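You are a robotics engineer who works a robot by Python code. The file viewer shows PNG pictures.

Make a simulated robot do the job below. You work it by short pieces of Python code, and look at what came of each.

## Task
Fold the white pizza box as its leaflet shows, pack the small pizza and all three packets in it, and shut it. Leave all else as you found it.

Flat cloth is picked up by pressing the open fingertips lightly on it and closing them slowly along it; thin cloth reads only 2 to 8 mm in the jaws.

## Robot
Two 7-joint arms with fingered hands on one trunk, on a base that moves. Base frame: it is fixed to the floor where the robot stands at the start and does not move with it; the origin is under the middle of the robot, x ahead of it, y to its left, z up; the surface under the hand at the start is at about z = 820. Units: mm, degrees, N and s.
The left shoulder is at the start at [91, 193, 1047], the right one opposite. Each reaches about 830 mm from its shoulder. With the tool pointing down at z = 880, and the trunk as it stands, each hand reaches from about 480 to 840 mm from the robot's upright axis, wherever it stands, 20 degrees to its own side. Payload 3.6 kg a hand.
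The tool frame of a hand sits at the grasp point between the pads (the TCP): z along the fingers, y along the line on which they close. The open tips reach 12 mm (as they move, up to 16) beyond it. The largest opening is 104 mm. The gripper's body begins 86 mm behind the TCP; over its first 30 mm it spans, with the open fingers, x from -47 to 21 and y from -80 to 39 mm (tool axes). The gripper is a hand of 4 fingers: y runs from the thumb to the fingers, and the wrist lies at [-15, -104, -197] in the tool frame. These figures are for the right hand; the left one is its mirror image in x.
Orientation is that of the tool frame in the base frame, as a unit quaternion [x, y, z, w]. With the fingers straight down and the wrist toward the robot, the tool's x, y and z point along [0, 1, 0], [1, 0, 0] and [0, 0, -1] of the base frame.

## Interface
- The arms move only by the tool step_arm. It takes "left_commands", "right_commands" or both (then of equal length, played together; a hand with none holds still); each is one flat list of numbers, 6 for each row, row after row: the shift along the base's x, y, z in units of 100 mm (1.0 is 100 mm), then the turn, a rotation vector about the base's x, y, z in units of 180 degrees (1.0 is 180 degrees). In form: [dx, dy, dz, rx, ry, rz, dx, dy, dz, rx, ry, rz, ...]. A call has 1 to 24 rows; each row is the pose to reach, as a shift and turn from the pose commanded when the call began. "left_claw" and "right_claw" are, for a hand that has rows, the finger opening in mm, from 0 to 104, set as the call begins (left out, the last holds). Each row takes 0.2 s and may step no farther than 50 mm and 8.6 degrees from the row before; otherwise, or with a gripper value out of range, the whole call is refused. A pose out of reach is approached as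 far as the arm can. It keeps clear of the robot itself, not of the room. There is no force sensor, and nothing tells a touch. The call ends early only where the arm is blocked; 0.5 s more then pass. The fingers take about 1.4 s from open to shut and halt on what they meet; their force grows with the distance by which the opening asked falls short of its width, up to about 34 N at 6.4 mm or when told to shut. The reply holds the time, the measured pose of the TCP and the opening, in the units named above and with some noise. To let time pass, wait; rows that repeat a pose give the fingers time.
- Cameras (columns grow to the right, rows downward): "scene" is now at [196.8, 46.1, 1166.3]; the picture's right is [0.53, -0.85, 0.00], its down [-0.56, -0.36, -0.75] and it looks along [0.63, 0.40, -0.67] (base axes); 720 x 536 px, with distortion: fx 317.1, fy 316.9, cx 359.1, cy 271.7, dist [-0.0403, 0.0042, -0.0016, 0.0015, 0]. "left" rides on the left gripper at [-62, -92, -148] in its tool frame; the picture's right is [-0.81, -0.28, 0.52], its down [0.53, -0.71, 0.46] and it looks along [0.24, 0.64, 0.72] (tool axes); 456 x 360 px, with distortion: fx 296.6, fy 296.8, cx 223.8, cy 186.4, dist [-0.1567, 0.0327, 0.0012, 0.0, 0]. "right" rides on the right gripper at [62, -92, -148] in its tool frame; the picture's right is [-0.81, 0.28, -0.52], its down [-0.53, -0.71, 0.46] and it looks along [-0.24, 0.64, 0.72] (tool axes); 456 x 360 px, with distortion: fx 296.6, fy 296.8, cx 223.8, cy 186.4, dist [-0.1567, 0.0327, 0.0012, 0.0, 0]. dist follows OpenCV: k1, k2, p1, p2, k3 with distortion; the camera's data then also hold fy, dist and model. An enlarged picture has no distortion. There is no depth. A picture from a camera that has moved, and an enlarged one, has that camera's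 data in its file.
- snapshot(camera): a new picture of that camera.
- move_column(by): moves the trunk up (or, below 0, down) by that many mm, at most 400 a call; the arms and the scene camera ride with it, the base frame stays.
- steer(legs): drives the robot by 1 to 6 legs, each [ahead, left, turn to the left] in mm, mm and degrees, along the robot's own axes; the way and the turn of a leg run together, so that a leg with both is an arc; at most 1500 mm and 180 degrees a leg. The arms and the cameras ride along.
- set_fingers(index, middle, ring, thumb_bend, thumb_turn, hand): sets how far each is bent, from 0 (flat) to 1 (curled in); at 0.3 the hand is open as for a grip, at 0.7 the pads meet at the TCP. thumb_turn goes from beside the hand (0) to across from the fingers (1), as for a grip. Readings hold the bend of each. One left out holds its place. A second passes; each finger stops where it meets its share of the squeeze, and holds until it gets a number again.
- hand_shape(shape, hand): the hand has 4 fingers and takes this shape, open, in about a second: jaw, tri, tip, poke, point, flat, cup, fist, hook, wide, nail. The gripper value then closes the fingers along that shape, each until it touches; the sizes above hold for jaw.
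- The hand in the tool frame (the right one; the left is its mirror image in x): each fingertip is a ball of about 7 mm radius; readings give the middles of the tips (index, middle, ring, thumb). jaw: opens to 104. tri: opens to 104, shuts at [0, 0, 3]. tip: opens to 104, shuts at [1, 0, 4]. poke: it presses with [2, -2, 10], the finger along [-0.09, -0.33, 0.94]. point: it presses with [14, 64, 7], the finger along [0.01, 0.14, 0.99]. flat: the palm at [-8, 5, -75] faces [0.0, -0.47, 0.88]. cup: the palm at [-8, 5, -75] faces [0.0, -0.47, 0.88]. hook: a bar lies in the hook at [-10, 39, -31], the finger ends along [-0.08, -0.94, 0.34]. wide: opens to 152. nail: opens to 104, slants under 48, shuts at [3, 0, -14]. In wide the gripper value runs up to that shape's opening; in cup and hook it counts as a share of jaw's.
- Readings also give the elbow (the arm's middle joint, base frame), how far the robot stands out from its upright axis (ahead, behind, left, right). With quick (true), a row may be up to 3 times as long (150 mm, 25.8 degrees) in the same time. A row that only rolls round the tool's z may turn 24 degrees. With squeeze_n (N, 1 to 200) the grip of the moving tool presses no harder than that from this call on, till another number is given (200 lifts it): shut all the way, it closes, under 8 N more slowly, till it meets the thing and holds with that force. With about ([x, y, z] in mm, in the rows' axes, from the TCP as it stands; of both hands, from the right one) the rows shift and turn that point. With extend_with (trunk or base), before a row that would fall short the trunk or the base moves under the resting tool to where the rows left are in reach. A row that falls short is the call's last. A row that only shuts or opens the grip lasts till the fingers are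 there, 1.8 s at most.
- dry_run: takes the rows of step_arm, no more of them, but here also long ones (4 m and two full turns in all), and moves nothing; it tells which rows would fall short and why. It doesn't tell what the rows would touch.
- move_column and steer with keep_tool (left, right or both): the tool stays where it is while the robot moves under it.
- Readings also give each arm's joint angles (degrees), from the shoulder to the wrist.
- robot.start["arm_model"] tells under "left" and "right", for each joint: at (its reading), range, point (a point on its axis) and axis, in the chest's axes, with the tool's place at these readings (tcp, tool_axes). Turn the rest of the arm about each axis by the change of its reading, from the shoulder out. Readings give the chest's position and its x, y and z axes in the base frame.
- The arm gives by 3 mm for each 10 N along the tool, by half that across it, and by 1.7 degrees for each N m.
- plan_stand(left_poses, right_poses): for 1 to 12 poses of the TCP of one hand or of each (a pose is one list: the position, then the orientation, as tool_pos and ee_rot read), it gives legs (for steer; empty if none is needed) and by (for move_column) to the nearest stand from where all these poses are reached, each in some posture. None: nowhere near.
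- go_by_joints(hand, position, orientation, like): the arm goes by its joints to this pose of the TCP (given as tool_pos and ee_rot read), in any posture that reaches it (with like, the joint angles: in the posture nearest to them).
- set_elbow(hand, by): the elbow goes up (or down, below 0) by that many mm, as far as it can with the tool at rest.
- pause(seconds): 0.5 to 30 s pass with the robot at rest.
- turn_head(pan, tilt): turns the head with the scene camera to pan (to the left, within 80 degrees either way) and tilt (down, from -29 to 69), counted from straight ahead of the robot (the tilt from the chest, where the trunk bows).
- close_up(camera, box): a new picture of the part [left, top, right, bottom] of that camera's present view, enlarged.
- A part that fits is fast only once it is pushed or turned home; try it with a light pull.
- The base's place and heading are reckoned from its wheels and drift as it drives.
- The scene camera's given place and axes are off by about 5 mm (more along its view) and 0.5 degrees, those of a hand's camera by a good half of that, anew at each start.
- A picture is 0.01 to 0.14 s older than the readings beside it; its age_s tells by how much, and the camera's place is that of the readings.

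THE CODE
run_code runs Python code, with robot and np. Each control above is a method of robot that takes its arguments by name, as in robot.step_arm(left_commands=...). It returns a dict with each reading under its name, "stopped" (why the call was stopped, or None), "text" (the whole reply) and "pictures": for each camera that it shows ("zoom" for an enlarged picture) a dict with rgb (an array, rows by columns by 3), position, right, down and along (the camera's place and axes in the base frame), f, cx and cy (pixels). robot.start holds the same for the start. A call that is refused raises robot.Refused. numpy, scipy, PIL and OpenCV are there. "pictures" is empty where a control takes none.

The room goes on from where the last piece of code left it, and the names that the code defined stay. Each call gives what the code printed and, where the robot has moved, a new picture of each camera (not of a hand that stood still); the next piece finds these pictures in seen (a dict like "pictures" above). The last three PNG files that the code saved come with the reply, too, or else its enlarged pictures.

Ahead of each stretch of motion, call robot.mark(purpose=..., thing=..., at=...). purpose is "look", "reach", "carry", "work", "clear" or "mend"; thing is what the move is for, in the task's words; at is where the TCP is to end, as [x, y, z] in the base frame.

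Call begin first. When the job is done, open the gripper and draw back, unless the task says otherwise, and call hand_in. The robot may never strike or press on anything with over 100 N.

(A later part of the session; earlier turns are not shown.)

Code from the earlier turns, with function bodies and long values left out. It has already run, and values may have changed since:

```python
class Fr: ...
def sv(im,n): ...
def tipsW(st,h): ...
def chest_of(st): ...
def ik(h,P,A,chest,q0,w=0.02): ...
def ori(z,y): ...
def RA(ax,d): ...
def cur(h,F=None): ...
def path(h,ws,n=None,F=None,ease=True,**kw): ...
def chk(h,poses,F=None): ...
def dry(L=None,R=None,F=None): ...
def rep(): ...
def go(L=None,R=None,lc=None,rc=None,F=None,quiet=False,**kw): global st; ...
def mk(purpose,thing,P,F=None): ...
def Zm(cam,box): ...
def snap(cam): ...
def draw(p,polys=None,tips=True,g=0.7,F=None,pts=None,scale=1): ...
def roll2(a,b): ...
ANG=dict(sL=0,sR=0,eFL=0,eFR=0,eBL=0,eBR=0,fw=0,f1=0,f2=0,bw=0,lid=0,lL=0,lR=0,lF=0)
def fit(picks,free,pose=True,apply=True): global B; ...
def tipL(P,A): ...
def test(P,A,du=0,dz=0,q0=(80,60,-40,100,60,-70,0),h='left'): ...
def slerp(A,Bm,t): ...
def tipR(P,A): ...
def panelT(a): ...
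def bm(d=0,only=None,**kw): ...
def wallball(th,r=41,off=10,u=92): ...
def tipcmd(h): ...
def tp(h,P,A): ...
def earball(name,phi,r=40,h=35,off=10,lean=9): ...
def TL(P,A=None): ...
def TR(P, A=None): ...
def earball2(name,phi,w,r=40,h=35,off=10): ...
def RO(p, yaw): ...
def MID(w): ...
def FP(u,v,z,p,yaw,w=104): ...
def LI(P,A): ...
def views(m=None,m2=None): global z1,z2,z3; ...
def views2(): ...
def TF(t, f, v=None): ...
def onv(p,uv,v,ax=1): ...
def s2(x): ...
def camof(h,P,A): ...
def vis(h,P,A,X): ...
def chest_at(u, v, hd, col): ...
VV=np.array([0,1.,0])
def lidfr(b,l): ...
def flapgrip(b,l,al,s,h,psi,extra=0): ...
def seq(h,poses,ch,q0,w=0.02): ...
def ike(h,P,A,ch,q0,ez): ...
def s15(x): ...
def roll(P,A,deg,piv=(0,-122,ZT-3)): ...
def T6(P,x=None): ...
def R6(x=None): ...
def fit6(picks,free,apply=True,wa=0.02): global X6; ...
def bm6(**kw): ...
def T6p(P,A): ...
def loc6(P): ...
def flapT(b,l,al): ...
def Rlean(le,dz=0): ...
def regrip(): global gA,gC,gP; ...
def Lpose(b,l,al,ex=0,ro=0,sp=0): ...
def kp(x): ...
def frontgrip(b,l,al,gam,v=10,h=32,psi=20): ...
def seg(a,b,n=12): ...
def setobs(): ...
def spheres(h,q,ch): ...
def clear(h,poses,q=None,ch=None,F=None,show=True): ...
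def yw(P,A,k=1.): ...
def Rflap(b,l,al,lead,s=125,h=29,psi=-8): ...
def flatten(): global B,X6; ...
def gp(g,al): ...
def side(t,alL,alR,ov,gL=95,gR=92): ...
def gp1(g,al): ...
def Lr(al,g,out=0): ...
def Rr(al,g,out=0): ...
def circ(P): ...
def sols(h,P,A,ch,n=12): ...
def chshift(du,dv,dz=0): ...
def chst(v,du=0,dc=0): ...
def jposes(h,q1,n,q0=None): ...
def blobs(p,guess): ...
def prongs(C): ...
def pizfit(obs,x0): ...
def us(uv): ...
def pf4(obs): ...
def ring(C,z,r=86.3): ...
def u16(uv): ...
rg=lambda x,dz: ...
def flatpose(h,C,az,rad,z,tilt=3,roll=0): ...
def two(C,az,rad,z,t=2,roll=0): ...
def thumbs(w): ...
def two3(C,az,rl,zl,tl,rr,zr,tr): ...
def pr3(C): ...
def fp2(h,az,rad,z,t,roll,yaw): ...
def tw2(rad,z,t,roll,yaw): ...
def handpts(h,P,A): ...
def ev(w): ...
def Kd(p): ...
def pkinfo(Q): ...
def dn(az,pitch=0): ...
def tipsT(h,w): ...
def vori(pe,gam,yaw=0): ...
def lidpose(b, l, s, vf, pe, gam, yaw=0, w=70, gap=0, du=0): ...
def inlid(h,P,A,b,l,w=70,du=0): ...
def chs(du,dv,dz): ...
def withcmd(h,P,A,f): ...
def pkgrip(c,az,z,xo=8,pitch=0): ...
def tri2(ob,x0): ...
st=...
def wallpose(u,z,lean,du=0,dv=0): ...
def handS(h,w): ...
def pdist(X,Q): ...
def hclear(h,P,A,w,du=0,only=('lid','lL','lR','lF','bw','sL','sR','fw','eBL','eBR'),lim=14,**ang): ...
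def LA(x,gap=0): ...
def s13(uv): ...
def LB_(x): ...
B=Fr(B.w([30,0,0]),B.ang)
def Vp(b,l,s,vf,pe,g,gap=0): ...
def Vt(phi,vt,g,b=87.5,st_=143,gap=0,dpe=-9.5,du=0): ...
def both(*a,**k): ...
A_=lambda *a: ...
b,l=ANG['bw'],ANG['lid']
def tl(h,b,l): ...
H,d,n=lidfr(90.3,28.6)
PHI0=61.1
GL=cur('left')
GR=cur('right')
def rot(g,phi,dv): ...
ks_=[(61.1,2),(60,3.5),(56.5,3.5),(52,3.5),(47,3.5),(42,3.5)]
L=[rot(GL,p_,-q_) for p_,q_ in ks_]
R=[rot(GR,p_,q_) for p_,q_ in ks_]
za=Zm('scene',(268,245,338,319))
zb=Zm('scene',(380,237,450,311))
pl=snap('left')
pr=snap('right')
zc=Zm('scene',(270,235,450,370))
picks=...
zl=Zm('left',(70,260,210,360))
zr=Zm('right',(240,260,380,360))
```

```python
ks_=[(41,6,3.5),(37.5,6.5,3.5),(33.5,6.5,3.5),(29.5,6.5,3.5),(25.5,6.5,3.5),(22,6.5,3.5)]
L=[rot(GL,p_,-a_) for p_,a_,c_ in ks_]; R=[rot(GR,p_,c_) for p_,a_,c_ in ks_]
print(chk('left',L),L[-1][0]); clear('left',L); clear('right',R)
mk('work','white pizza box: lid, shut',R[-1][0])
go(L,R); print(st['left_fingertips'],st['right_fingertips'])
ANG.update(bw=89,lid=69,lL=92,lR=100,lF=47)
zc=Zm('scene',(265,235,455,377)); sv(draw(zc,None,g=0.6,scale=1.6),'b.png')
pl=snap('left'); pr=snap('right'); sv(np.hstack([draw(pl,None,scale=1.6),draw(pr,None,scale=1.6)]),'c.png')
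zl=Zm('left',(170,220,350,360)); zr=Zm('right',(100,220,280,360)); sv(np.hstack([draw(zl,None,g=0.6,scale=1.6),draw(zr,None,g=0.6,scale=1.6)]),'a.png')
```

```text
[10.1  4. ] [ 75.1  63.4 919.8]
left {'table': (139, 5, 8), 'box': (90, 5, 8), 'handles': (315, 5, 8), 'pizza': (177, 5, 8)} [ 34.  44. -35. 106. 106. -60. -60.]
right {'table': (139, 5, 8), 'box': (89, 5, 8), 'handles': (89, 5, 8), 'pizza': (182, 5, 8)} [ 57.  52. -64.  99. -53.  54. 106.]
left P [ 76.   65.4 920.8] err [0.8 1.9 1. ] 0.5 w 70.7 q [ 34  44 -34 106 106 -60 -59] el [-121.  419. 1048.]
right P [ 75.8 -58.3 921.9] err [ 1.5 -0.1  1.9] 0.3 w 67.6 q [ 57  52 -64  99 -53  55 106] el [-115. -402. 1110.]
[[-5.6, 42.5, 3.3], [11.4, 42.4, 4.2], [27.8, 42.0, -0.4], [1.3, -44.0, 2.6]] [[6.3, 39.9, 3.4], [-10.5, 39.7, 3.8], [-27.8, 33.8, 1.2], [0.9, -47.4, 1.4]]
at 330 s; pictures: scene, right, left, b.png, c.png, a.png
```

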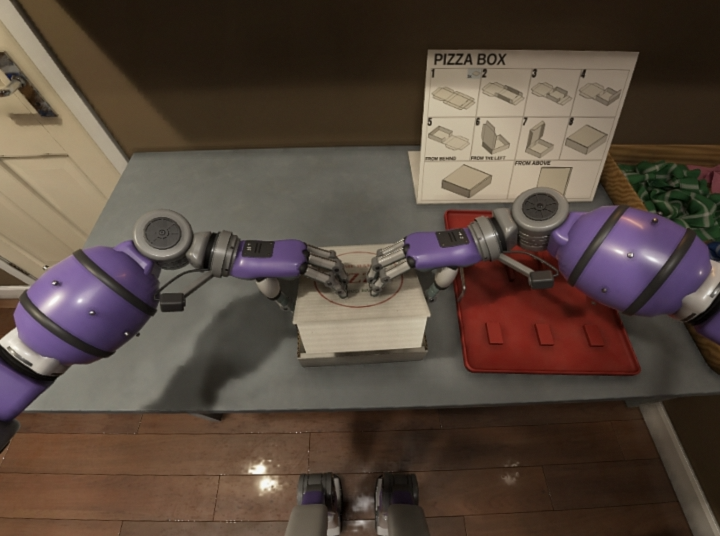

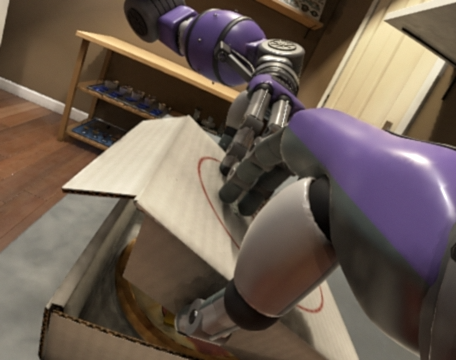

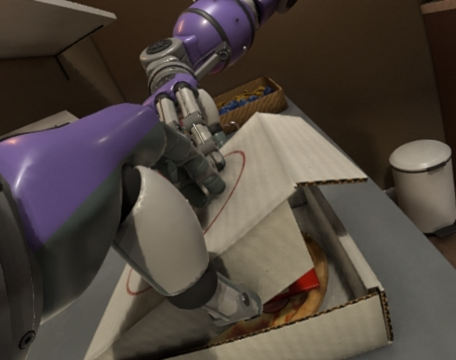

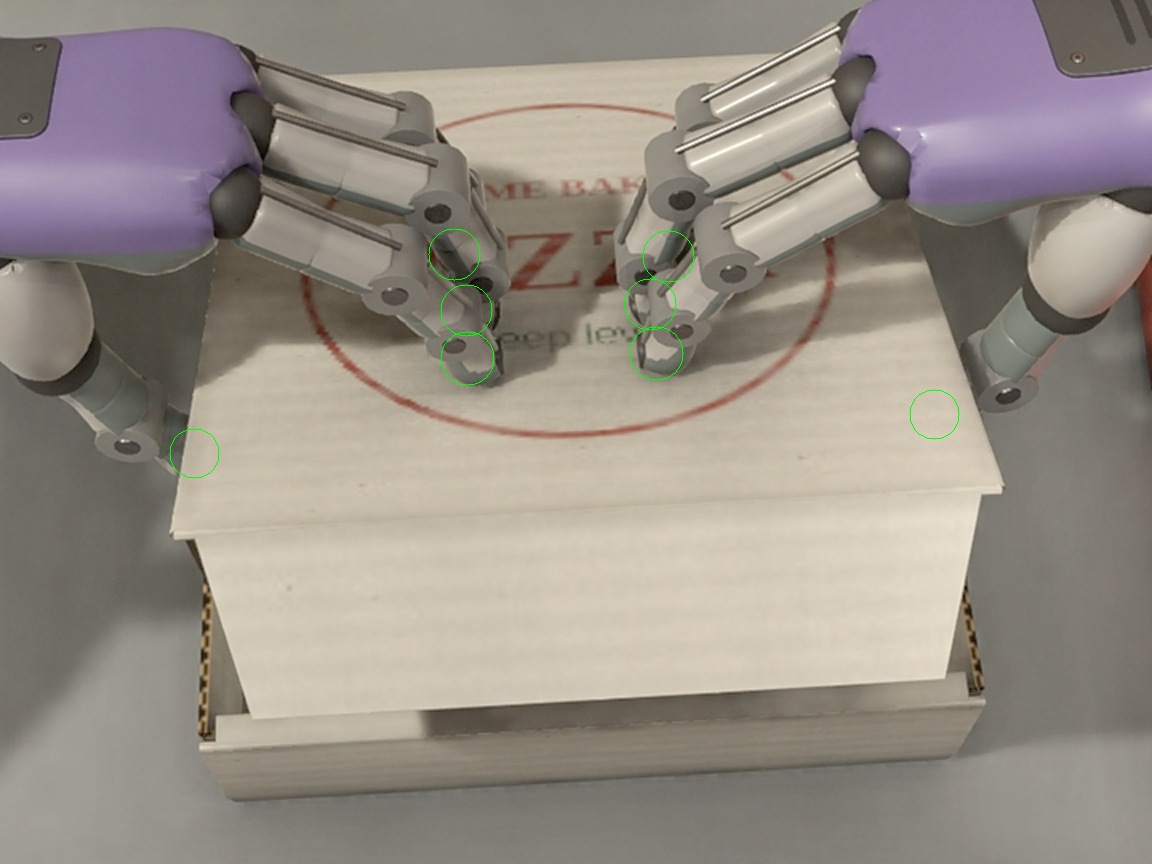

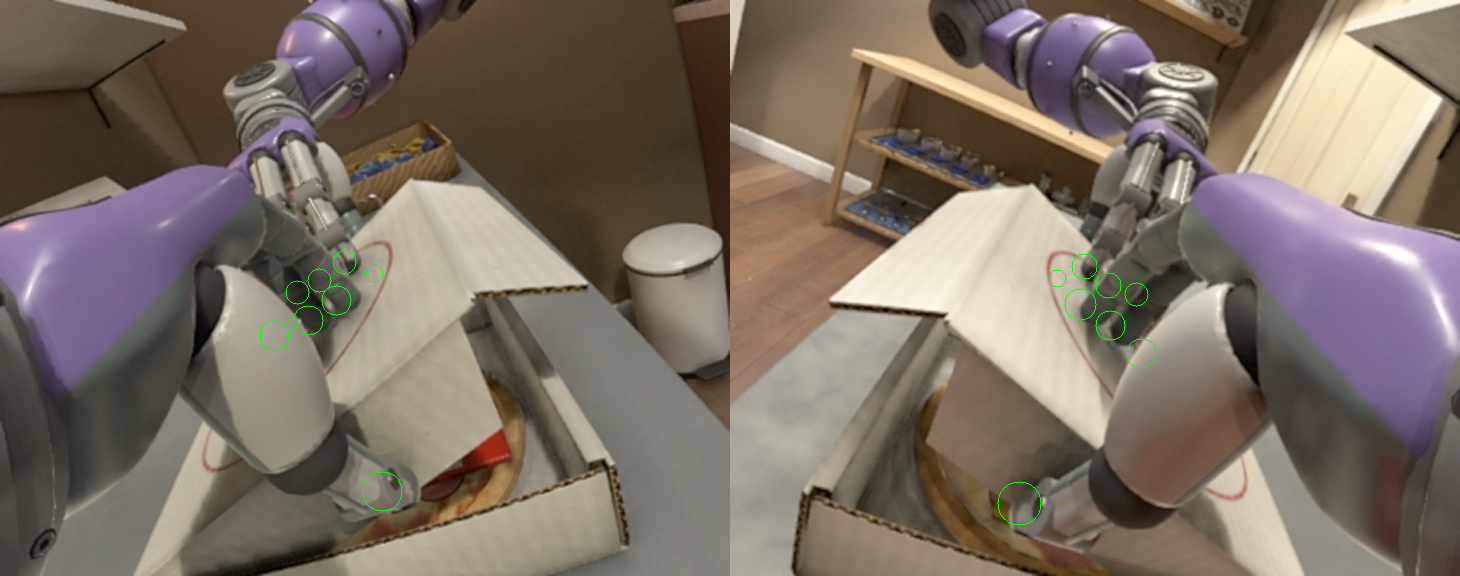

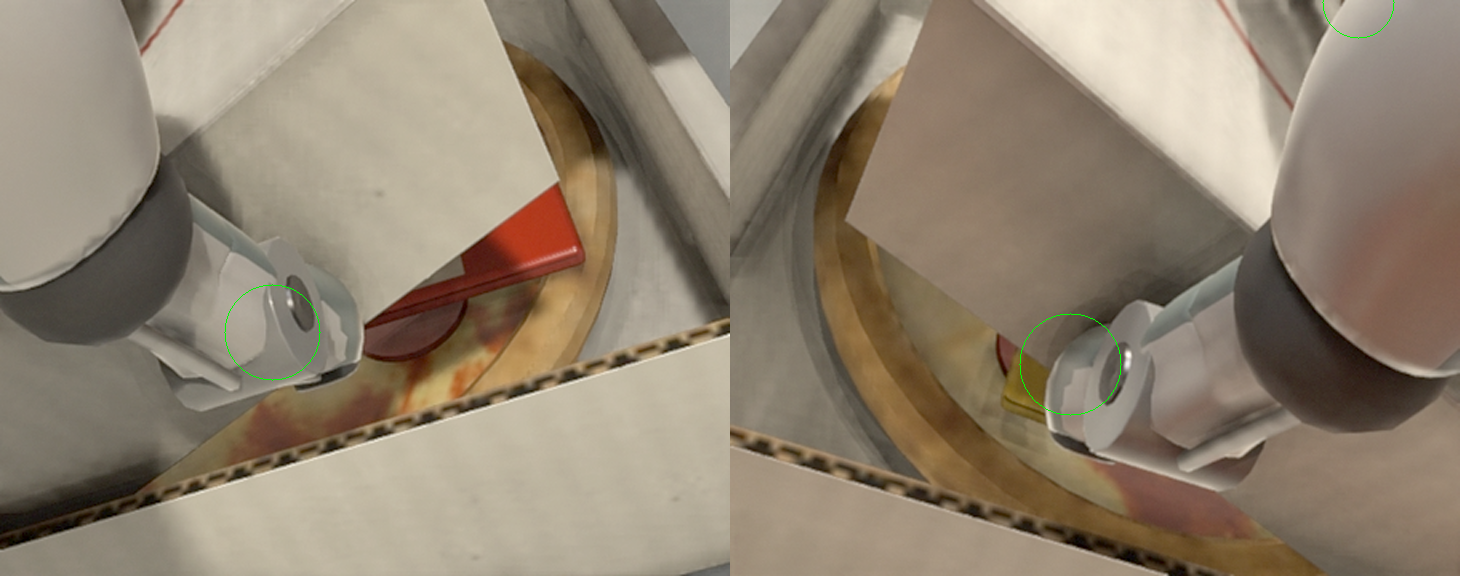

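```python
picks=[(zc,u16((171,535)),('lid',469,98.3,1.5)),(zc,u16((1002,489)),('lid',469,-98.3,1.5)),(zc,u16((253,718)),('lF',512,81,3)),(zc,u16((944,678)),('lF',512,-81,3)),(zc,u16((205,738)),('sL',1,153.5,1.5)),(zc,u16((978,692)),('sR',1,-153.5,1.5)),(zc,u16((234,800)),('fw',0,103.5,3)),(zc,u16((953,757)),('fw',0,-103.5,3)),
(pl,u16((472,297)),('lid',469,98.3,1.5)),(pl,u16((586,288)),('lF',512,81,1.5)),(pl,u16((501,430)),('lL',445.5,141,3)),(pl,u16((604,464)),('sL',1,153.5,1.5)),(pr,u16((926-730-6,442-3)),('lR',445.5,-141,3)),(pr,u16((945-730-6,322-3)),('lid',469,-98.3,1.5)),(pr,u16((831-730-6,303-3)),('lF',512,-81,1.5)),(pr,u16((806-730-6,490-3)),('sR',1,-153.5,1.5))]
fit(picks,['bw','lid','lL','lR','lF','sL','sR']); print(B.o,B.ang); setobs(); rep()
b,l=ANG['bw'],ANG['lid']
for h in('left','right'): print(tl(h,b,l).round(1))
sv(draw(zc,bm(1.5),g=0.6,scale=1.6),'b.png')
def gori(phi,gam,az):
    p=np.radians(phi); d=np.array([-np.cos(p),0,np.sin(p)]); n=np.array([-np.sin(p),0,-np.cos(p)]); a=np.radians(az); g=np.radians(gam)
    e=-d*np.cos(a)+VV*np.sin(a)
    return ori(np.sin(g)*e+np.cos(g)*n,np.cos(g)*e-np.sin(g)*n)
def frontV(phi,s,v,gam,az=-40,w=50,gap=0,b=89.):
    H,d,n=lidfr(b,180-b-phi); A=gori(phi,gam,az); T=tipsT('left',w)@A.T
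    P=H+s*d+v*VV-T[3]; return P-n*(((P+T[:3]-H)@n).max()+8.5+gap),A
for phi,s,g in((22,240,26),(22,206.5,31),(11,206.5,31),(5,211,15),(0,213,0)):
    P,A=frontV(phi,s,0,g); print(phi,inlid('left',P,A,89,91-phi,50).round().tolist(),(P+A@tipsT('left',50)[3]).round()); clear('left',path('left',[(P,A)]))
def rearV(u,v,z,pitch,az=140,w=70):
    A=dn(az,pitch); return np.array([u,v,z],float)-A@tipsT('right',w)[3],A
for pitch in(30,35,40):
    P,A=rearV(224,-5,856,pitch); print(pitch,inlid('right',P,A,b,l).round().tolist(),hclear('right',P,A,70)); clear('right',path('right',[(P,A)]))
```

```text
shift [-0.3 -1.   0.5] {'bw': np.float64(89.1), 'lid': np.float64(68.8), 'lL': np.float64(91.8), 'lR': np.float64(103.1), 'lF': np.float64(51.6), 'sL': np.float64(91.8), 'sR': np.float64(91.8)} res [1.3 1.7 1.9 0.7 1.6 1.3 3.6 0.3 2.5 1.7 1.9 2.2 1.4 1.1 2.9 1.1]
[371.7 320.5   0. ] 25.210992747899226
left P [ 76.9  65.7 920.8] err [0.9 1.9 1. ] 0.5 w 70.7 q [ 34  44 -34 106 106 -60 -59] el [-117.  421. 1047.]
right P [ 75.6 -58.  921.9] err [ 1.5 -0.1  1.9] 0.3 w 67.6 q [ 57  52 -64  99 -53  55 106] el [-118. -400. 1110.]
[[153.1  26.8  -7.9]
 [136.3  26.5 -10.2]
 [120.8  29.  -16.9]
 [138.8 103.   31.2]]
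[[154.9 -21.3  -7.1]
 [138.3 -21.4  -9.7]
 [121.2 -27.9 -12.3]
 [142.7 -98.8  31.7]]
22 [[199.0, -42.0, -9.0], [188.0, -30.0, -8.0], [178.0, -16.0, -13.0], [240.0, 0.0, 19.0]] [-16.   0. 947.]
left {'table': (143, 8, 5), 'box': (93, 0, 8), 'handles': (255, 8, 8), 'pizza': (171, 3, 8), 'short': (8, 4, 0)} [ 18.  20. -40. 143.  15. -82.  25.]
22 [[167.0, -41.0, -9.0], [156.0, -28.0, -8.0], [146.0, -14.0, -12.0], [206.0, 0.0, 24.0]] [ 14.   0. 930.]
left {'table': (142, 0, 8), 'box': (91, 0, 8), 'handles': (247, 8, 8), 'pizza': (163, 4, 8)} [ 14.  20. -35. 139.  15. -71.  20.]
11 [[167.0, -41.0, -9.0], [156.0, -28.0, -9.0], [146.0, -14.0, -12.0], [206.0, 0.0, 24.0]] [  7.   0. 890.]
left {'table': (135, 7, 8), 'box': (76, 7, 8), 'handles': (236, 7, 8), 'pizza': (140, 6, 8)} [ -5.  12. -29. 136.   8. -52.  -2.]
5 [[167.0, -45.0, -9.0], [156.0, -32.0, -9.0], [145.0, -19.0, -13.0], [211.0, 0.0, 7.0]] [  3.   0. 886.]
left {'table': (137, 8, 8), 'box': (78, 8, 8), 'handles': (218, 8, 8), 'pizza': (136, 8, 8)} [  8.  16. -40. 135.   2. -70.  10.]
0 [[167.0, -46.0, -9.0], [156.0, -33.0, -8.0], [145.0, -21.0, -12.0], [213.0, 0.0, -10.0]] [  1.   0. 884.]
left {'table': (128, 8, 5), 'box': (80, 8, 8), 'handles': (200, 8, 8), 'pizza': (132, 8, 8)} [ 22.  16. -49. 131.   3. -86.  19.]
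30 [[56.0, 38.0, -3.0], [45.0, 51.0, -6.0], [36.0, 63.0, -14.0], [-16.0, -5.0, 13.0]] {'lid:tip0': -8, 'lid:thumb': 14, 'lid:f0': 3, 'bw:thumb': 0, 'bw:t': 5, 'table': 28}
right {'table': (112, 5, 8), 'box': (65, 4, 8), 'handles': (78, 5, 6), 'pizza': (170, 3, 8), 'short': (8, 26, 8)} [ 83.  -4. -76.  11. -60. 105.  51.]
35 [[55.0, 36.0, -10.0], [45.0, 49.0, -13.0], [36.0, 60.0, -21.0], [-16.0, -5.0, 13.0]] {'lid:tip0': -1, 'lid:thumb': 14, 'lid:f0': 9, 'bw:thumb': 0, 'bw:t': 6, 'table': 28}
right {'table': (109, 5, 8), 'box': (61, 4, 8), 'handles': (71, 5, 6), 'pizza': (171, 3, 8), 'short': (8, 33, 10)} [ 82.  -3. -74.  11. -58. 106.  51.]
40 [[54.0, 33.0, -16.0], [44.0, 46.0, -20.0], [34.0, 57.0, -28.0], [-16.0, -5.0, 13.0]] {'lid:tip0': 6, 'lid:thumb': 14, 'lid:t': 12, 'bw:thumb': 0, 'bw:t': 6, 'table': 28}
right {'table': (108, 5, 8), 'box': (58, 4, 8), 'handles': (65, 5, 6), 'pizza': (171, 2, 8), 'short': (8, 40, 12)} [ 81.  -2. -73.  11. -56. 108.  52.]
at 330 s; pictures: b.png
```

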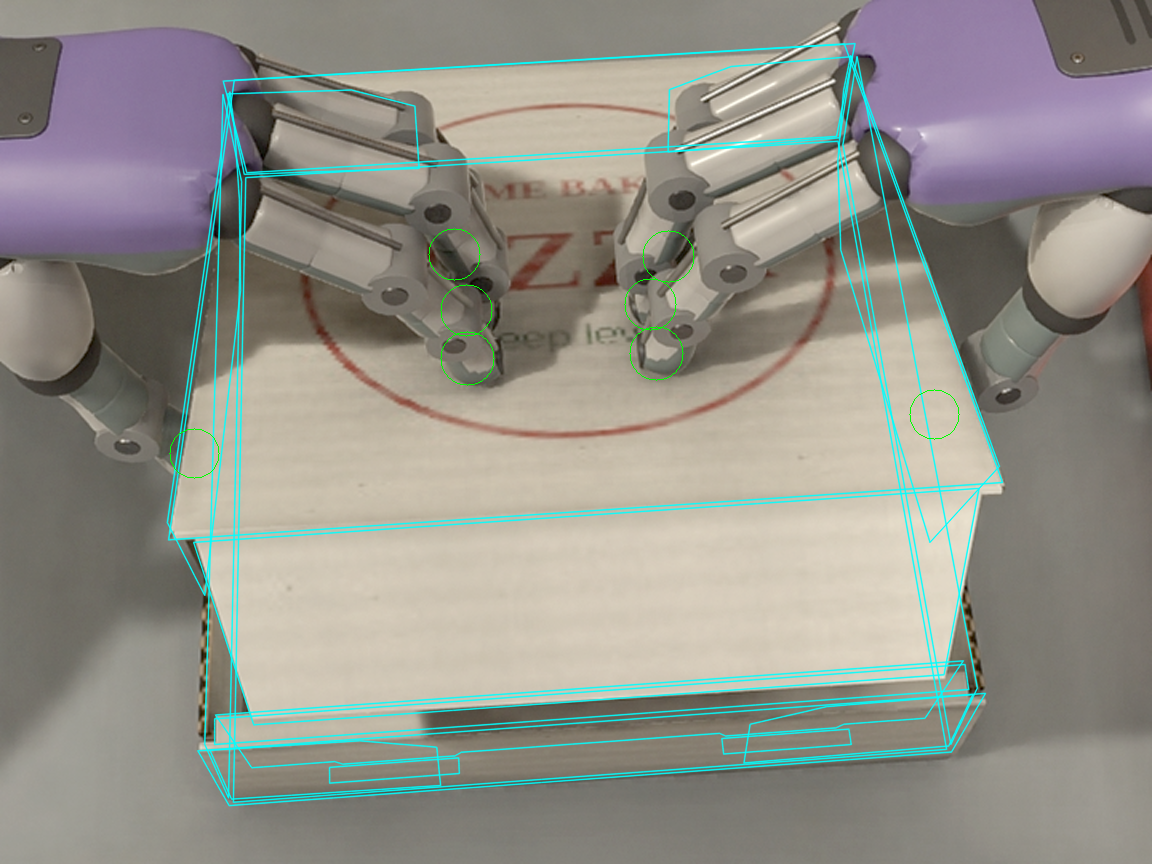

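```python
ch=chest_of(st); print(B.l(ch[0]))
for az in(-45,-52,-60):
  for v in(0,25):
    ps=[frontV(22,238,v,26,az),frontV(22,206.5,v,31,az),frontV(11,206.5,v,31,az),frontV(0,213,v,0,az)]
    q=np.array(st['left_joint angles']); o=[]
    for P,A in path('left',[ps[0]]): q,e,er=ik('left',B.w(P),B.R@A,ch,q)
    for P,A in ps: q,e,er=ik('left',B.w(P),B.R@A,ch,q); o.append((q.round().astype(int).tolist(),round(e)))
    print('L',az,v,o[0],o[2])
for az,pitch,v in((120,35,-20),(125,25,-20),(130,20,-20),(135,10,-20),(130,30,-45),(120,35,-45)):
    P,A=rearV(224,v,856,pitch,az); print('R',az,pitch,v,inlid('right',P,A,b,l)[0].round(),end=' '); clear('right',path('right',[(P,A)]))
def rearF(u,v,z,pitch,az,w=70):
    A=dn(az,pitch); T=tipsT('right',w)@A.T; P=np.array([u,v,z],float)-T[1]; return P+[u-(P+T[:3])[:,0].min(),0,0],A
for az,pitch,v in((45,-35,0),(55,-35,0),(40,-30,0)):
    P,A=rearF(223,v,856,pitch,az); print('RF',az,pitch,v,inlid('right',P,A,b,l)[3].round(),end=' '); clear('right',path('right',[(P,A)]))
```

```text
[-254.3   30.9 1270.2]
L -45 0 ([19, 24, -39, 143, 21, -77, 24], 0) ([7, 28, -40, 135, 8, -48, 16], 0)
L -45 25 ([15, 25, -32, 143, 28, -76, 18], 5) ([1, 28, -32, 137, 15, -46, 8], 0)
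L -52 0 ([21, 28, -38, 141, 31, -71, 19], 0) ([10, 31, -39, 133, 20, -45, 8], 0)
L -52 25 ([19, 33, -35, 142, 36, -68, 19], 0) ([7, 35, -36, 135, 25, -42, 6], 0)
L -60 0 ([24, 32, -39, 138, 43, -65, 13], 0) ([14, 34, -40, 131, 35, -41, -2], 0)
L -60 25 ([22, 37, -36, 139, 47, -62, 12], 0) ([12, 39, -37, 132, 40, -38, -4], 0)
R 120 35 -20 [ 39.  38. -16.] right {'table': (103, 4, 8), 'box': (56, 3, 8), 'handles': (63, 4, 6), 'pizza': (172, 1, 8), 'short': (5, 14, 4)} [ 79.   1. -68.  11. -54.  99.  59.]
R 125 25 -20 [43. 40. -1.] right {'table': (110, 4, 8), 'box': (65, 3, 8), 'handles': (83, 1, 7), 'pizza': (170, 1, 8), 'short': (5, 8, 3)} [ 82.  -2. -73.  11. -59.  98.  58.]
R 130 20 -20 [46. 38.  8.] right {'table': (111, 5, 8), 'box': (69, 3, 8), 'handles': (86, 1, 7), 'pizza': (169, 2, 8), 'short': (6, 7, 2)} [ 83.  -4. -76.  11. -62.  98.  56.]
R 135 10 -20 [48. 35. 24.] right {'table': (111, 8, 8), 'box': (74, 4, 8), 'handles': (90, 1, 7), 'pizza': (166, 3, 8)} [ 83.  -2. -78.  22. -69.  95.  60.]
R 130 30 -45 [48.  8. -6.] right {'table': (110, 5, 8), 'box': (57, 4, 8), 'handles': (71, 4, 6), 'pizza': (176, 1, 8), 'short': (6, 17, 5)} [ 82.   1. -72.  11. -59. 104.  54.]
R 120 35 -45 [ 39.  13. -16.] right {'table': (104, 4, 8), 'box': (54, 4, 8), 'handles': (58, 4, 6), 'pizza': (177, 1, 8), 'short': (5, 14, 4)} [ 79.   3. -67.  11. -54. 101.  58.]
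RF 45 -35 0 [ 45. -41. -16.] right {'table': (132, 11, 8), 'box': (90, 0, 8), 'handles': (96, 0, 8), 'pizza': (175, 5, 8)} [  64.    0.  -43.   67. -149.  101.  171.]
RF 55 -35 0 [ 36. -50. -20.] right {'table': (132, 10, 8), 'box': (90, 0, 8), 'handles': (97, 0, 8), 'pizza': (176, 3, 8)} [  75.    8.  -65.   66. -127.   91.  171.]
RF 40 -30 0 [ 49. -38.  -8.] right {'table': (132, 11, 8), 'box': (89, 0, 8), 'handles': (95, 0, 8), 'pizza': (172, 5, 8)} [  57.   -1.  -34.   75. -158.  101.  171.]
at 330 s; pictures: none, as the robot has not moved
```

```python
b,l=ANG['bw'],ANG['lid']; H,d,n=lidfr(b,l)
PL0,AL0=cur('left'); PR0,AR0=cur('right')
L=[(PL0+[0,7,0],AL0),(PL0+[0,15,0]-2*n,AL0),(PL0+[0,21,0]-6*n,AL0)]; R=[(PR0+[0,-8,0],AR0),(PR0+[0,-17,0]-2*n,AR0),(PR0+[0,-24,0]-6*n,AR0)]
mk('clear',"white pizza box: lid's side flaps",R[-1][0])
go(L,R); print(st['left_fingertips'],st['right_fingertips'])
zc=Zm('scene',(265,235,455,377)); sv(draw(zc,bm(1.5),g=0.6,scale=1.6),'b.png')
pl=snap('left'); pr=snap('right'); sv(np.hstack([draw(pl,None,scale=1.6),draw(pr,None,scale=1.6)]),'c.png')
for h in('left','right'): print(tl(h,b,l).round(1))
```

```text
left P [ 77.6  85.8 925.6] err [-0.8  1.1  0.2] 0.4 w 70.4 q [ 33  47 -32 106 109 -62 -62] el [-123.  431. 1049.]
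right P [ 77.  -81.9 925.9] err [ 0.5 -0.   0.4] 0.1 w 67.5 q [ 57  54 -62  98 -51  57 104] el [-130. -409. 1116.]
[[-5.6, 42.5, 3.3], [11.4, 42.4, 4.2], [27.8, 42.0, -0.4], [-0.2, -41.7, 3.4]] [[5.9, 42.2, 2.3], [-10.5, 42.3, 4.2], [-28.7, 42.2, 0.7], [-0.1, -44.2, 2.3]]
[[154.6  47.1 -12.7]
 [137.7  46.6 -14.9]
 [122.3  49.  -21.7]
 [141.3 120.6  26.4]]
[[ 155.2  -43.8  -13.4]
 [ 138.8  -42.9  -14.9]
 [ 121.5  -44.8  -21.2]
 [ 142.1 -119.5   26.6]]
at 331 s; pictures: scene, right, left, b.png, c.png
```

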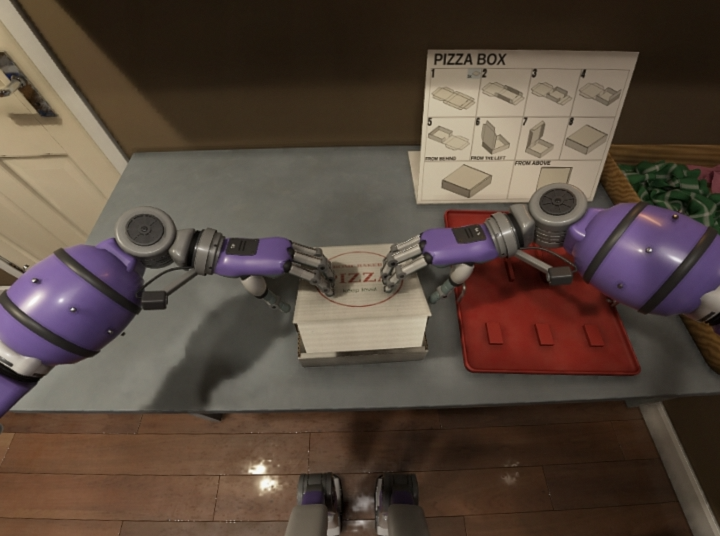

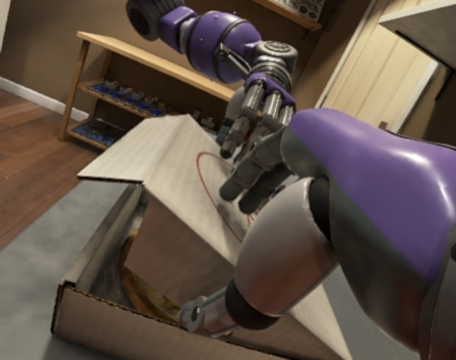

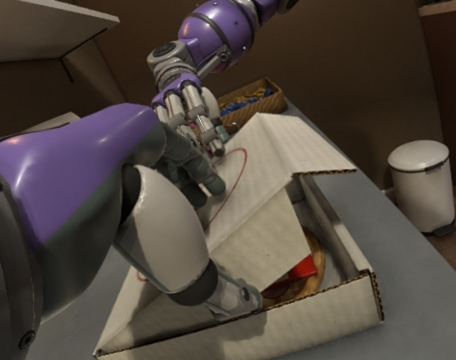

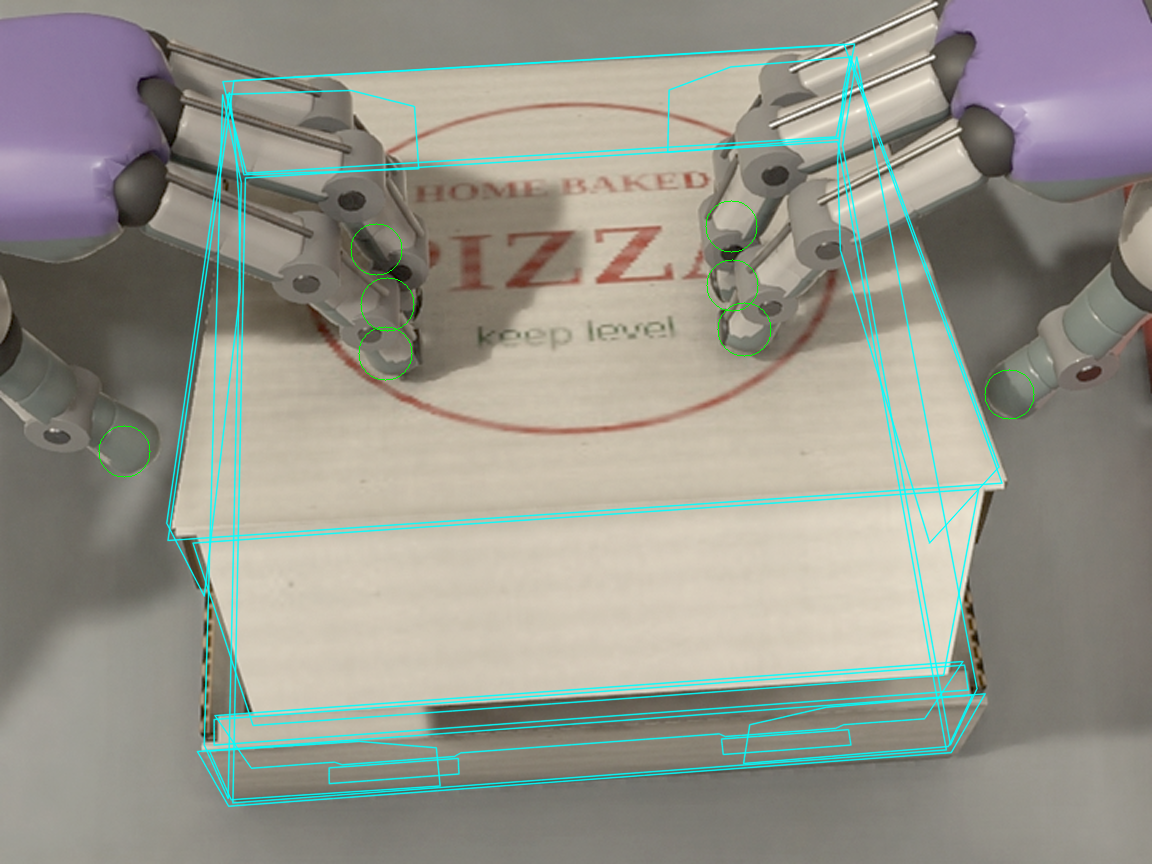

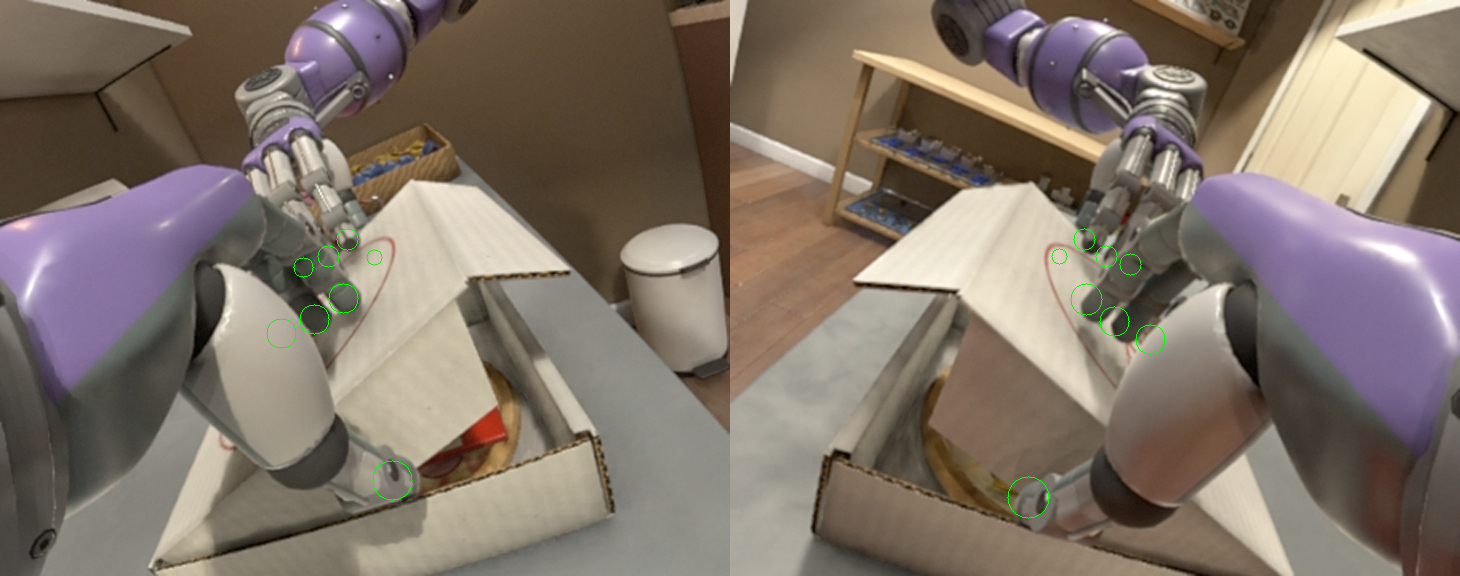

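```python
B=Fr(B.w([0.3,-0.7,0]),B.ang-0.4); ANG.update(lid=68.5,lL=88,lR=88); setobs()
b,l=ANG['bw'],ANG['lid']; H,d,n=lidfr(b,l); PHI=180-b-l
PL0,AL0=cur('left'); PR0,AR0=cur('right')
AS=RA([0,1,0],10)@dn(86,15)
for u in(226,228,230):
    P=np.array([u,8,858.]); print(u,hclear('right',P,AS,0,lim=12))
PS=np.array([228.5,8,858.])
R=path('right',[(PR0+[22,0,34],AR0),(np.array([165,-50,952.]),slerp(AR0,AS,0.5)),(PS+[10,-5,45],AS),(PS+[5,0,4],AS),(PS,AS)],n=14)
def fV(phi,s,v,gam,az=-60,gap=0): return frontV(phi,s,v,gam,az,70,gap,b)
L=path('left',[fV(PHI,190,132,22,-84,8),fV(PHI,238,112,20,-72,8),fV(PHI,249,65,21,-63,5),fV(PHI,243,25,21,-60,2)],n=14)
print(chk('left',L),chk('right',R)); clear('left',L); clear('right',R)
for i in range(14): print(i,hclear('left',*L[i],70,lim=8),hclear('right',*R[i],70 if i<3 else max(0,70-(i-2)*14),lim=10))
print(inlid('left',*L[-1],b,l).round()); dry(L,R)
```

```text
226 {'lid:tip0': 11, 'lid:t': -2, 'bw:tip0': -3, 'bw:thumb': 1, 'bw:t': -2, 'table': 26}
228 {'lid:t': 0, 'bw:tip0': -1, 'bw:thumb': 3, 'bw:t': 0, 'table': 26}
230 {'lid:t': 2, 'bw:tip0': 1, 'bw:thumb': 5, 'bw:t': 2, 'table': 26}
[18.   3.5] [25.3  2.1]
left {'table': (150, 0, 8), 'box': (109, 0, 8), 'handles': (265, 13, 8), 'pizza': (188, 13, 8)} [ 34.  38. -44. 137.  48. -66.  19.]
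right {'table': (95, 13, 8), 'box': (66, 13, 8), 'handles': (100, 13, 1), 'pizza': (192, 13, 8)} [ 74.  18. -72.  52. -65.  62. 106.]
0 {'lid:tip0': 2, 'table': 80} {'lR:thumb': 8, 'table': 93}
1 {'lid:tip0': 4, 'table': 86} {'table': 107}
2 {'lid:tip0': 5, 'table': 93} {'table': 109}
3 {'lid:tip0': 6, 'table': 99} {'table': 112}
4 {'lid:tip1': 6, 'table': 106} {'table': 114}
5 {'lid:tip1': 7, 'table': 113} {'table': 114}
6 {'lid:tip1': 7, 'table': 121} {'table': 112}
7 {'lid:tip1': 6, 'lF:tip1': 7, 'table': 126} {'table': 107}
8 {'lid:tip1': 5, 'lF:tip1': 6, 'table': 127} {'table': 97}
9 {'lid:tip1': 4, 'lF:tip1': 4, 'table': 127} {'table': 85}
10 {'lid:tip1': 3, 'lF:tip1': 4, 'table': 127} {'table': 72}
11 {'lid:tip1': 2, 'lF:tip1': 3, 'table': 126} {'table': 56}
12 {'lid:tip1': 1, 'lF:tip1': 4, 'table': 124} {'lid:tip0': 9, 'lid:t': 8, 'bw:tip0': 6, 'bw:t': 8, 'table': 37}
13 {'lid:tip1': 0, 'lF:tip0': 1, 'lF:thumb': 8, 'table': 122} {'lid:t': 1, 'bw:tip0': 0, 'bw:thumb': 4, 'bw:t': 0, 'table': 26}
[[208. -47. -11.]
 [194. -39. -11.]
 [179. -30. -15.]
 [243.  25.  19.]]
every row is in reach
left fingertips at the last pose, as now bent (base frame): [[416.0, 289.0, 964.0], [424.0, 303.0, 958.0], [433.0, 317.0, 956.0], [347.0, 336.0, 950.0]]
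right fingertips at the last pose, as now bent (base frame): [[559.0, 462.0, 867.0], [574.0, 468.0, 863.0], [591.0, 473.0, 863.0], [590.0, 384.0, 845.0]]
at 331 s; pictures: scene
```

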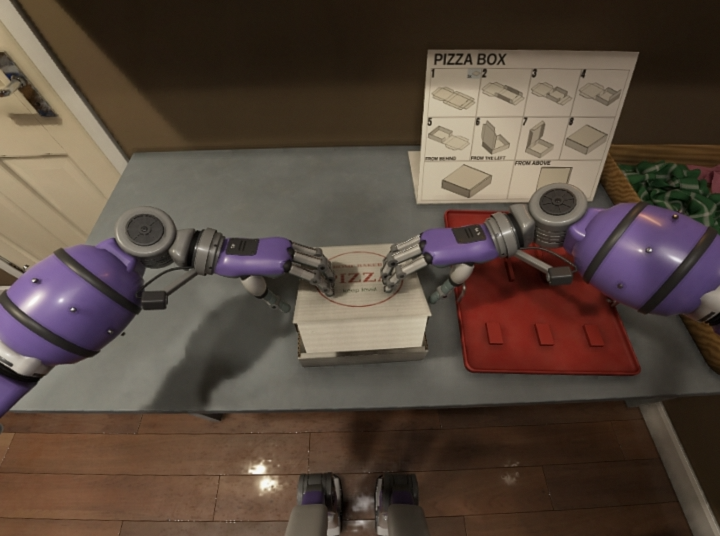

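```python
R=[(P+np.array([-1.5,0,0])*(i/13)**3,A) for i,(P,A) in enumerate(R)]
mk('reach',"white pizza box: lid's front flap",L[-1][0])
if go(L[:2],R[:2],quiet=True): go(L[2:],R[2:],rc=0,squeeze_n=15)
print(st['left_fingertips'],st['right_fingertips'])
zc=Zm('scene',(255,215,475,380)); sv(draw(zc,bm(1.5),g=0.6,scale=1.6),'b.png')
pl=snap('left'); pr=snap('right'); sv(np.hstack([draw(pl,bm(1.5),scale=1.6),draw(pr,bm(1.5),scale=1.6)]),'c.png')
print(tl('left',b,l).round(1),np.array([B.l(t) for t in tipsW(st,'right')]).round(1))
```

```text
left P [  9.7  -6.8 958.7] err [2.7 2.2 0.2] 0.3 w 71.8 q [ 36  40 -47 137  49 -64  21] el [-108.  396. 1032.]
right P [229.1   7.1 859.2] err [ 2.1 -0.9  1.2] 0.4 w 0.0 q [ 74  19 -71  52 -65  62 106] el [   6. -253. 1100.]
[[-5.6, 42.5, 3.3], [11.4, 42.4, 4.2], [27.8, 42.0, -0.4], [0.0, -43.0, 2.6]] [[6.2, 7.1, 3.5], [-11.2, 4.4, 4.5], [-28.3, 4.2, 0.1], [0.4, -7.7, 2.6]]
[[205.4 -45.1 -12.4]
 [190.6 -36.8 -11.5]
 [177.3 -26.9 -15.6]
 [240.5  27.3  17.3]] [[223.2  15.3 858.7]
 [239.9  11.8 854.1]
 [257.3   9.3 855.3]
 [227.5   0.4 854.9]]
at 335 s; pictures: scene, right, left, b.png, c.png
```

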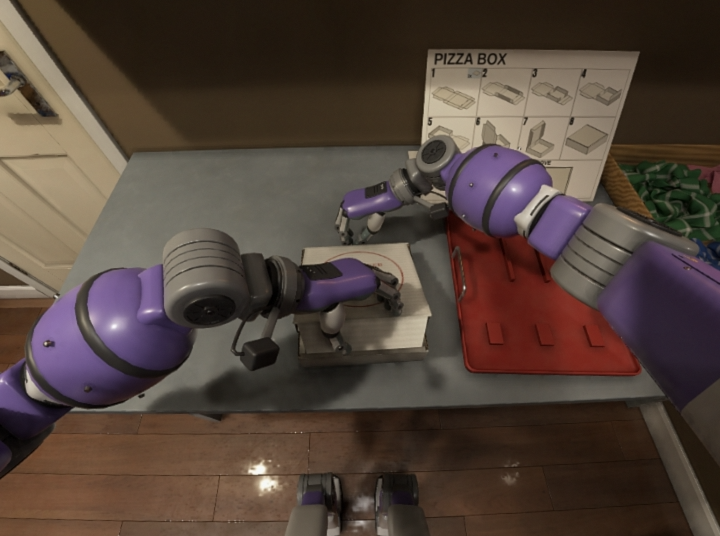

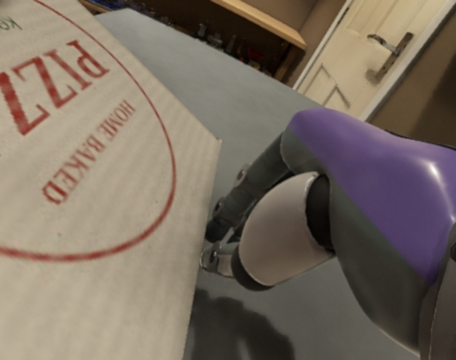

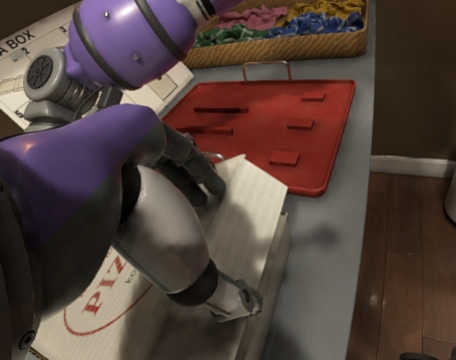

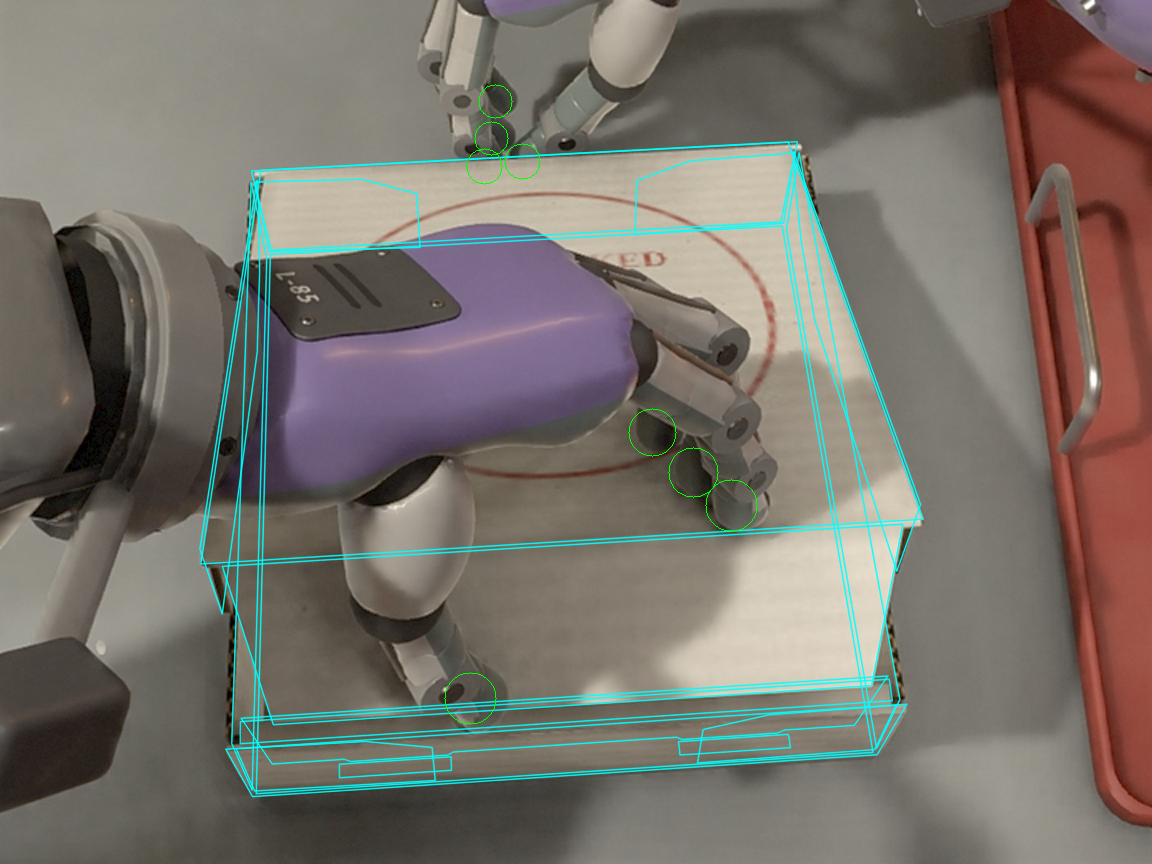

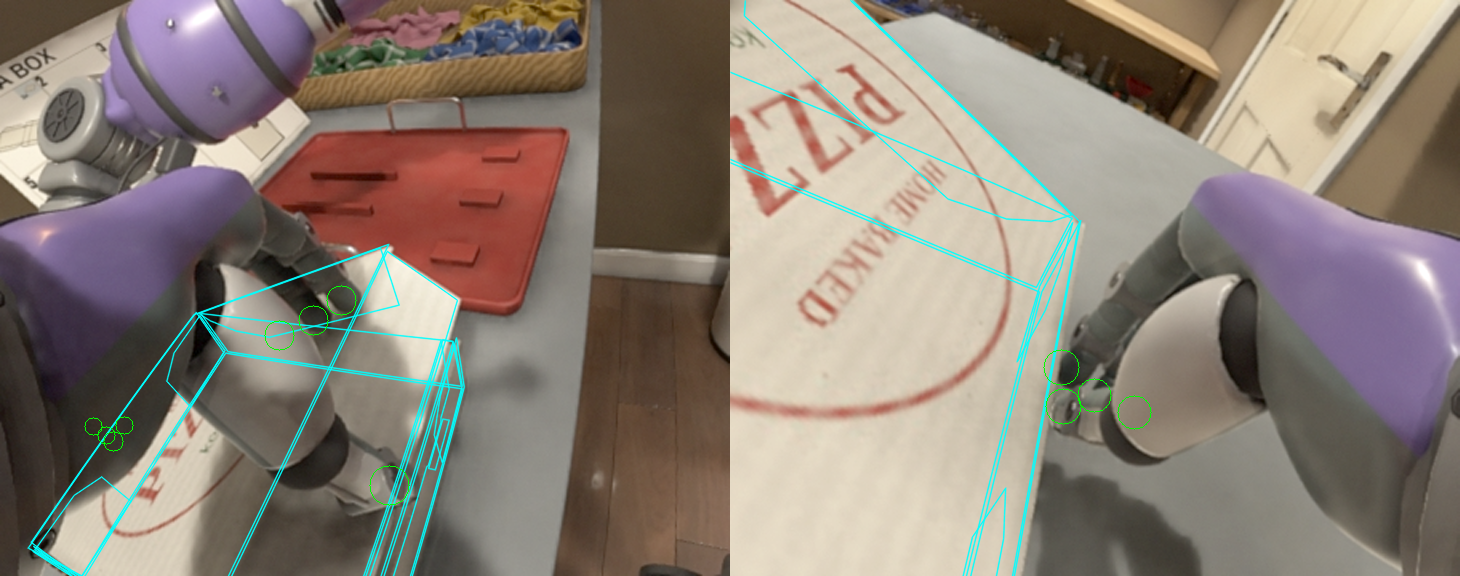

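```python
ks_=[(22.3,235,21.5,1.5),(22,226,22.5,1),(21.5,217,23.5,0.5),(21,210,24,0),(20,205,24,0)]
L=[fV(p_,s_,23,g_,-60,ga) for p_,s_,g_,ga in ks_]
print(chk('left',L),inlid('left',*L[-1],b,180-b-20).round()); clear('left',L)
mk('work',"white pizza box: lid's front flap, tuck in",L[-1][0])
go(L,None); print(st['left_fingertips'],st['right_fingertips'])
ANG.update(lid=180-b-20,lF=103)
zc=Zm('scene',(255,215,475,380)); sv(draw(zc,bm(1.5),g=0.6,scale=1.6),'b.png')
pl=snap('left'); zl=Zm('left',(150,130,370,345)); sv(np.hstack([draw(zl,None,scale=1.6),draw(zl,bm(1.5),scale=1.6)]),'c.png')
print(tl('left',b,ANG['lid']).round(1),np.array([B.l(t) for t in tipsW(st,'right')]).round(1))
```

```text
[9.4 1.3] [[171. -48.  -9.]
 [156. -39.  -9.]
 [142. -30. -13.]
 [205.  23.  25.]]
left {'table': (160, 0, 5), 'box': (114, 4, 8), 'handles': (249, 4, 8), 'pizza': (159, 4, 8)} [ 34.  40. -47. 131.  47. -54.  14.]
left P [ 39.7  -9.1 935.1] err [2.2 1.  2. ] 0.3 w 71.0 q [ 34  40 -47 131  48 -54  14] el [-120.  400. 1028.]
right P [229.3   7.  859.4] err [ 2.3 -1.   1.4] 0.3 w 0.0 q [ 74  19 -71  52 -65  62 106] el [   6. -254. 1103.]
[[-5.6, 42.5, 3.3], [11.2, 43.1, 4.0], [27.8, 42.0, -0.4], [-2.2, -44.8, 2.9]] [[6.0, 6.7, 3.6], [-10.9, 2.5, 2.6], [-28.3, 4.2, 0.1], [0.1, -2.1, 1.2]]
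[[169.2 -46.6 -12.1]
 [154.2 -39.  -11.6]
 [141.2 -28.2 -15.1]
 [206.3  24.1  23.3]] [[223.6  14.8 858.6]
 [239.9   9.4 855.7]
 [257.5   9.1 855.5]
 [228.8   5.3 857.8]]
at 337 s; pictures: scene, left, b.png, c.png
```

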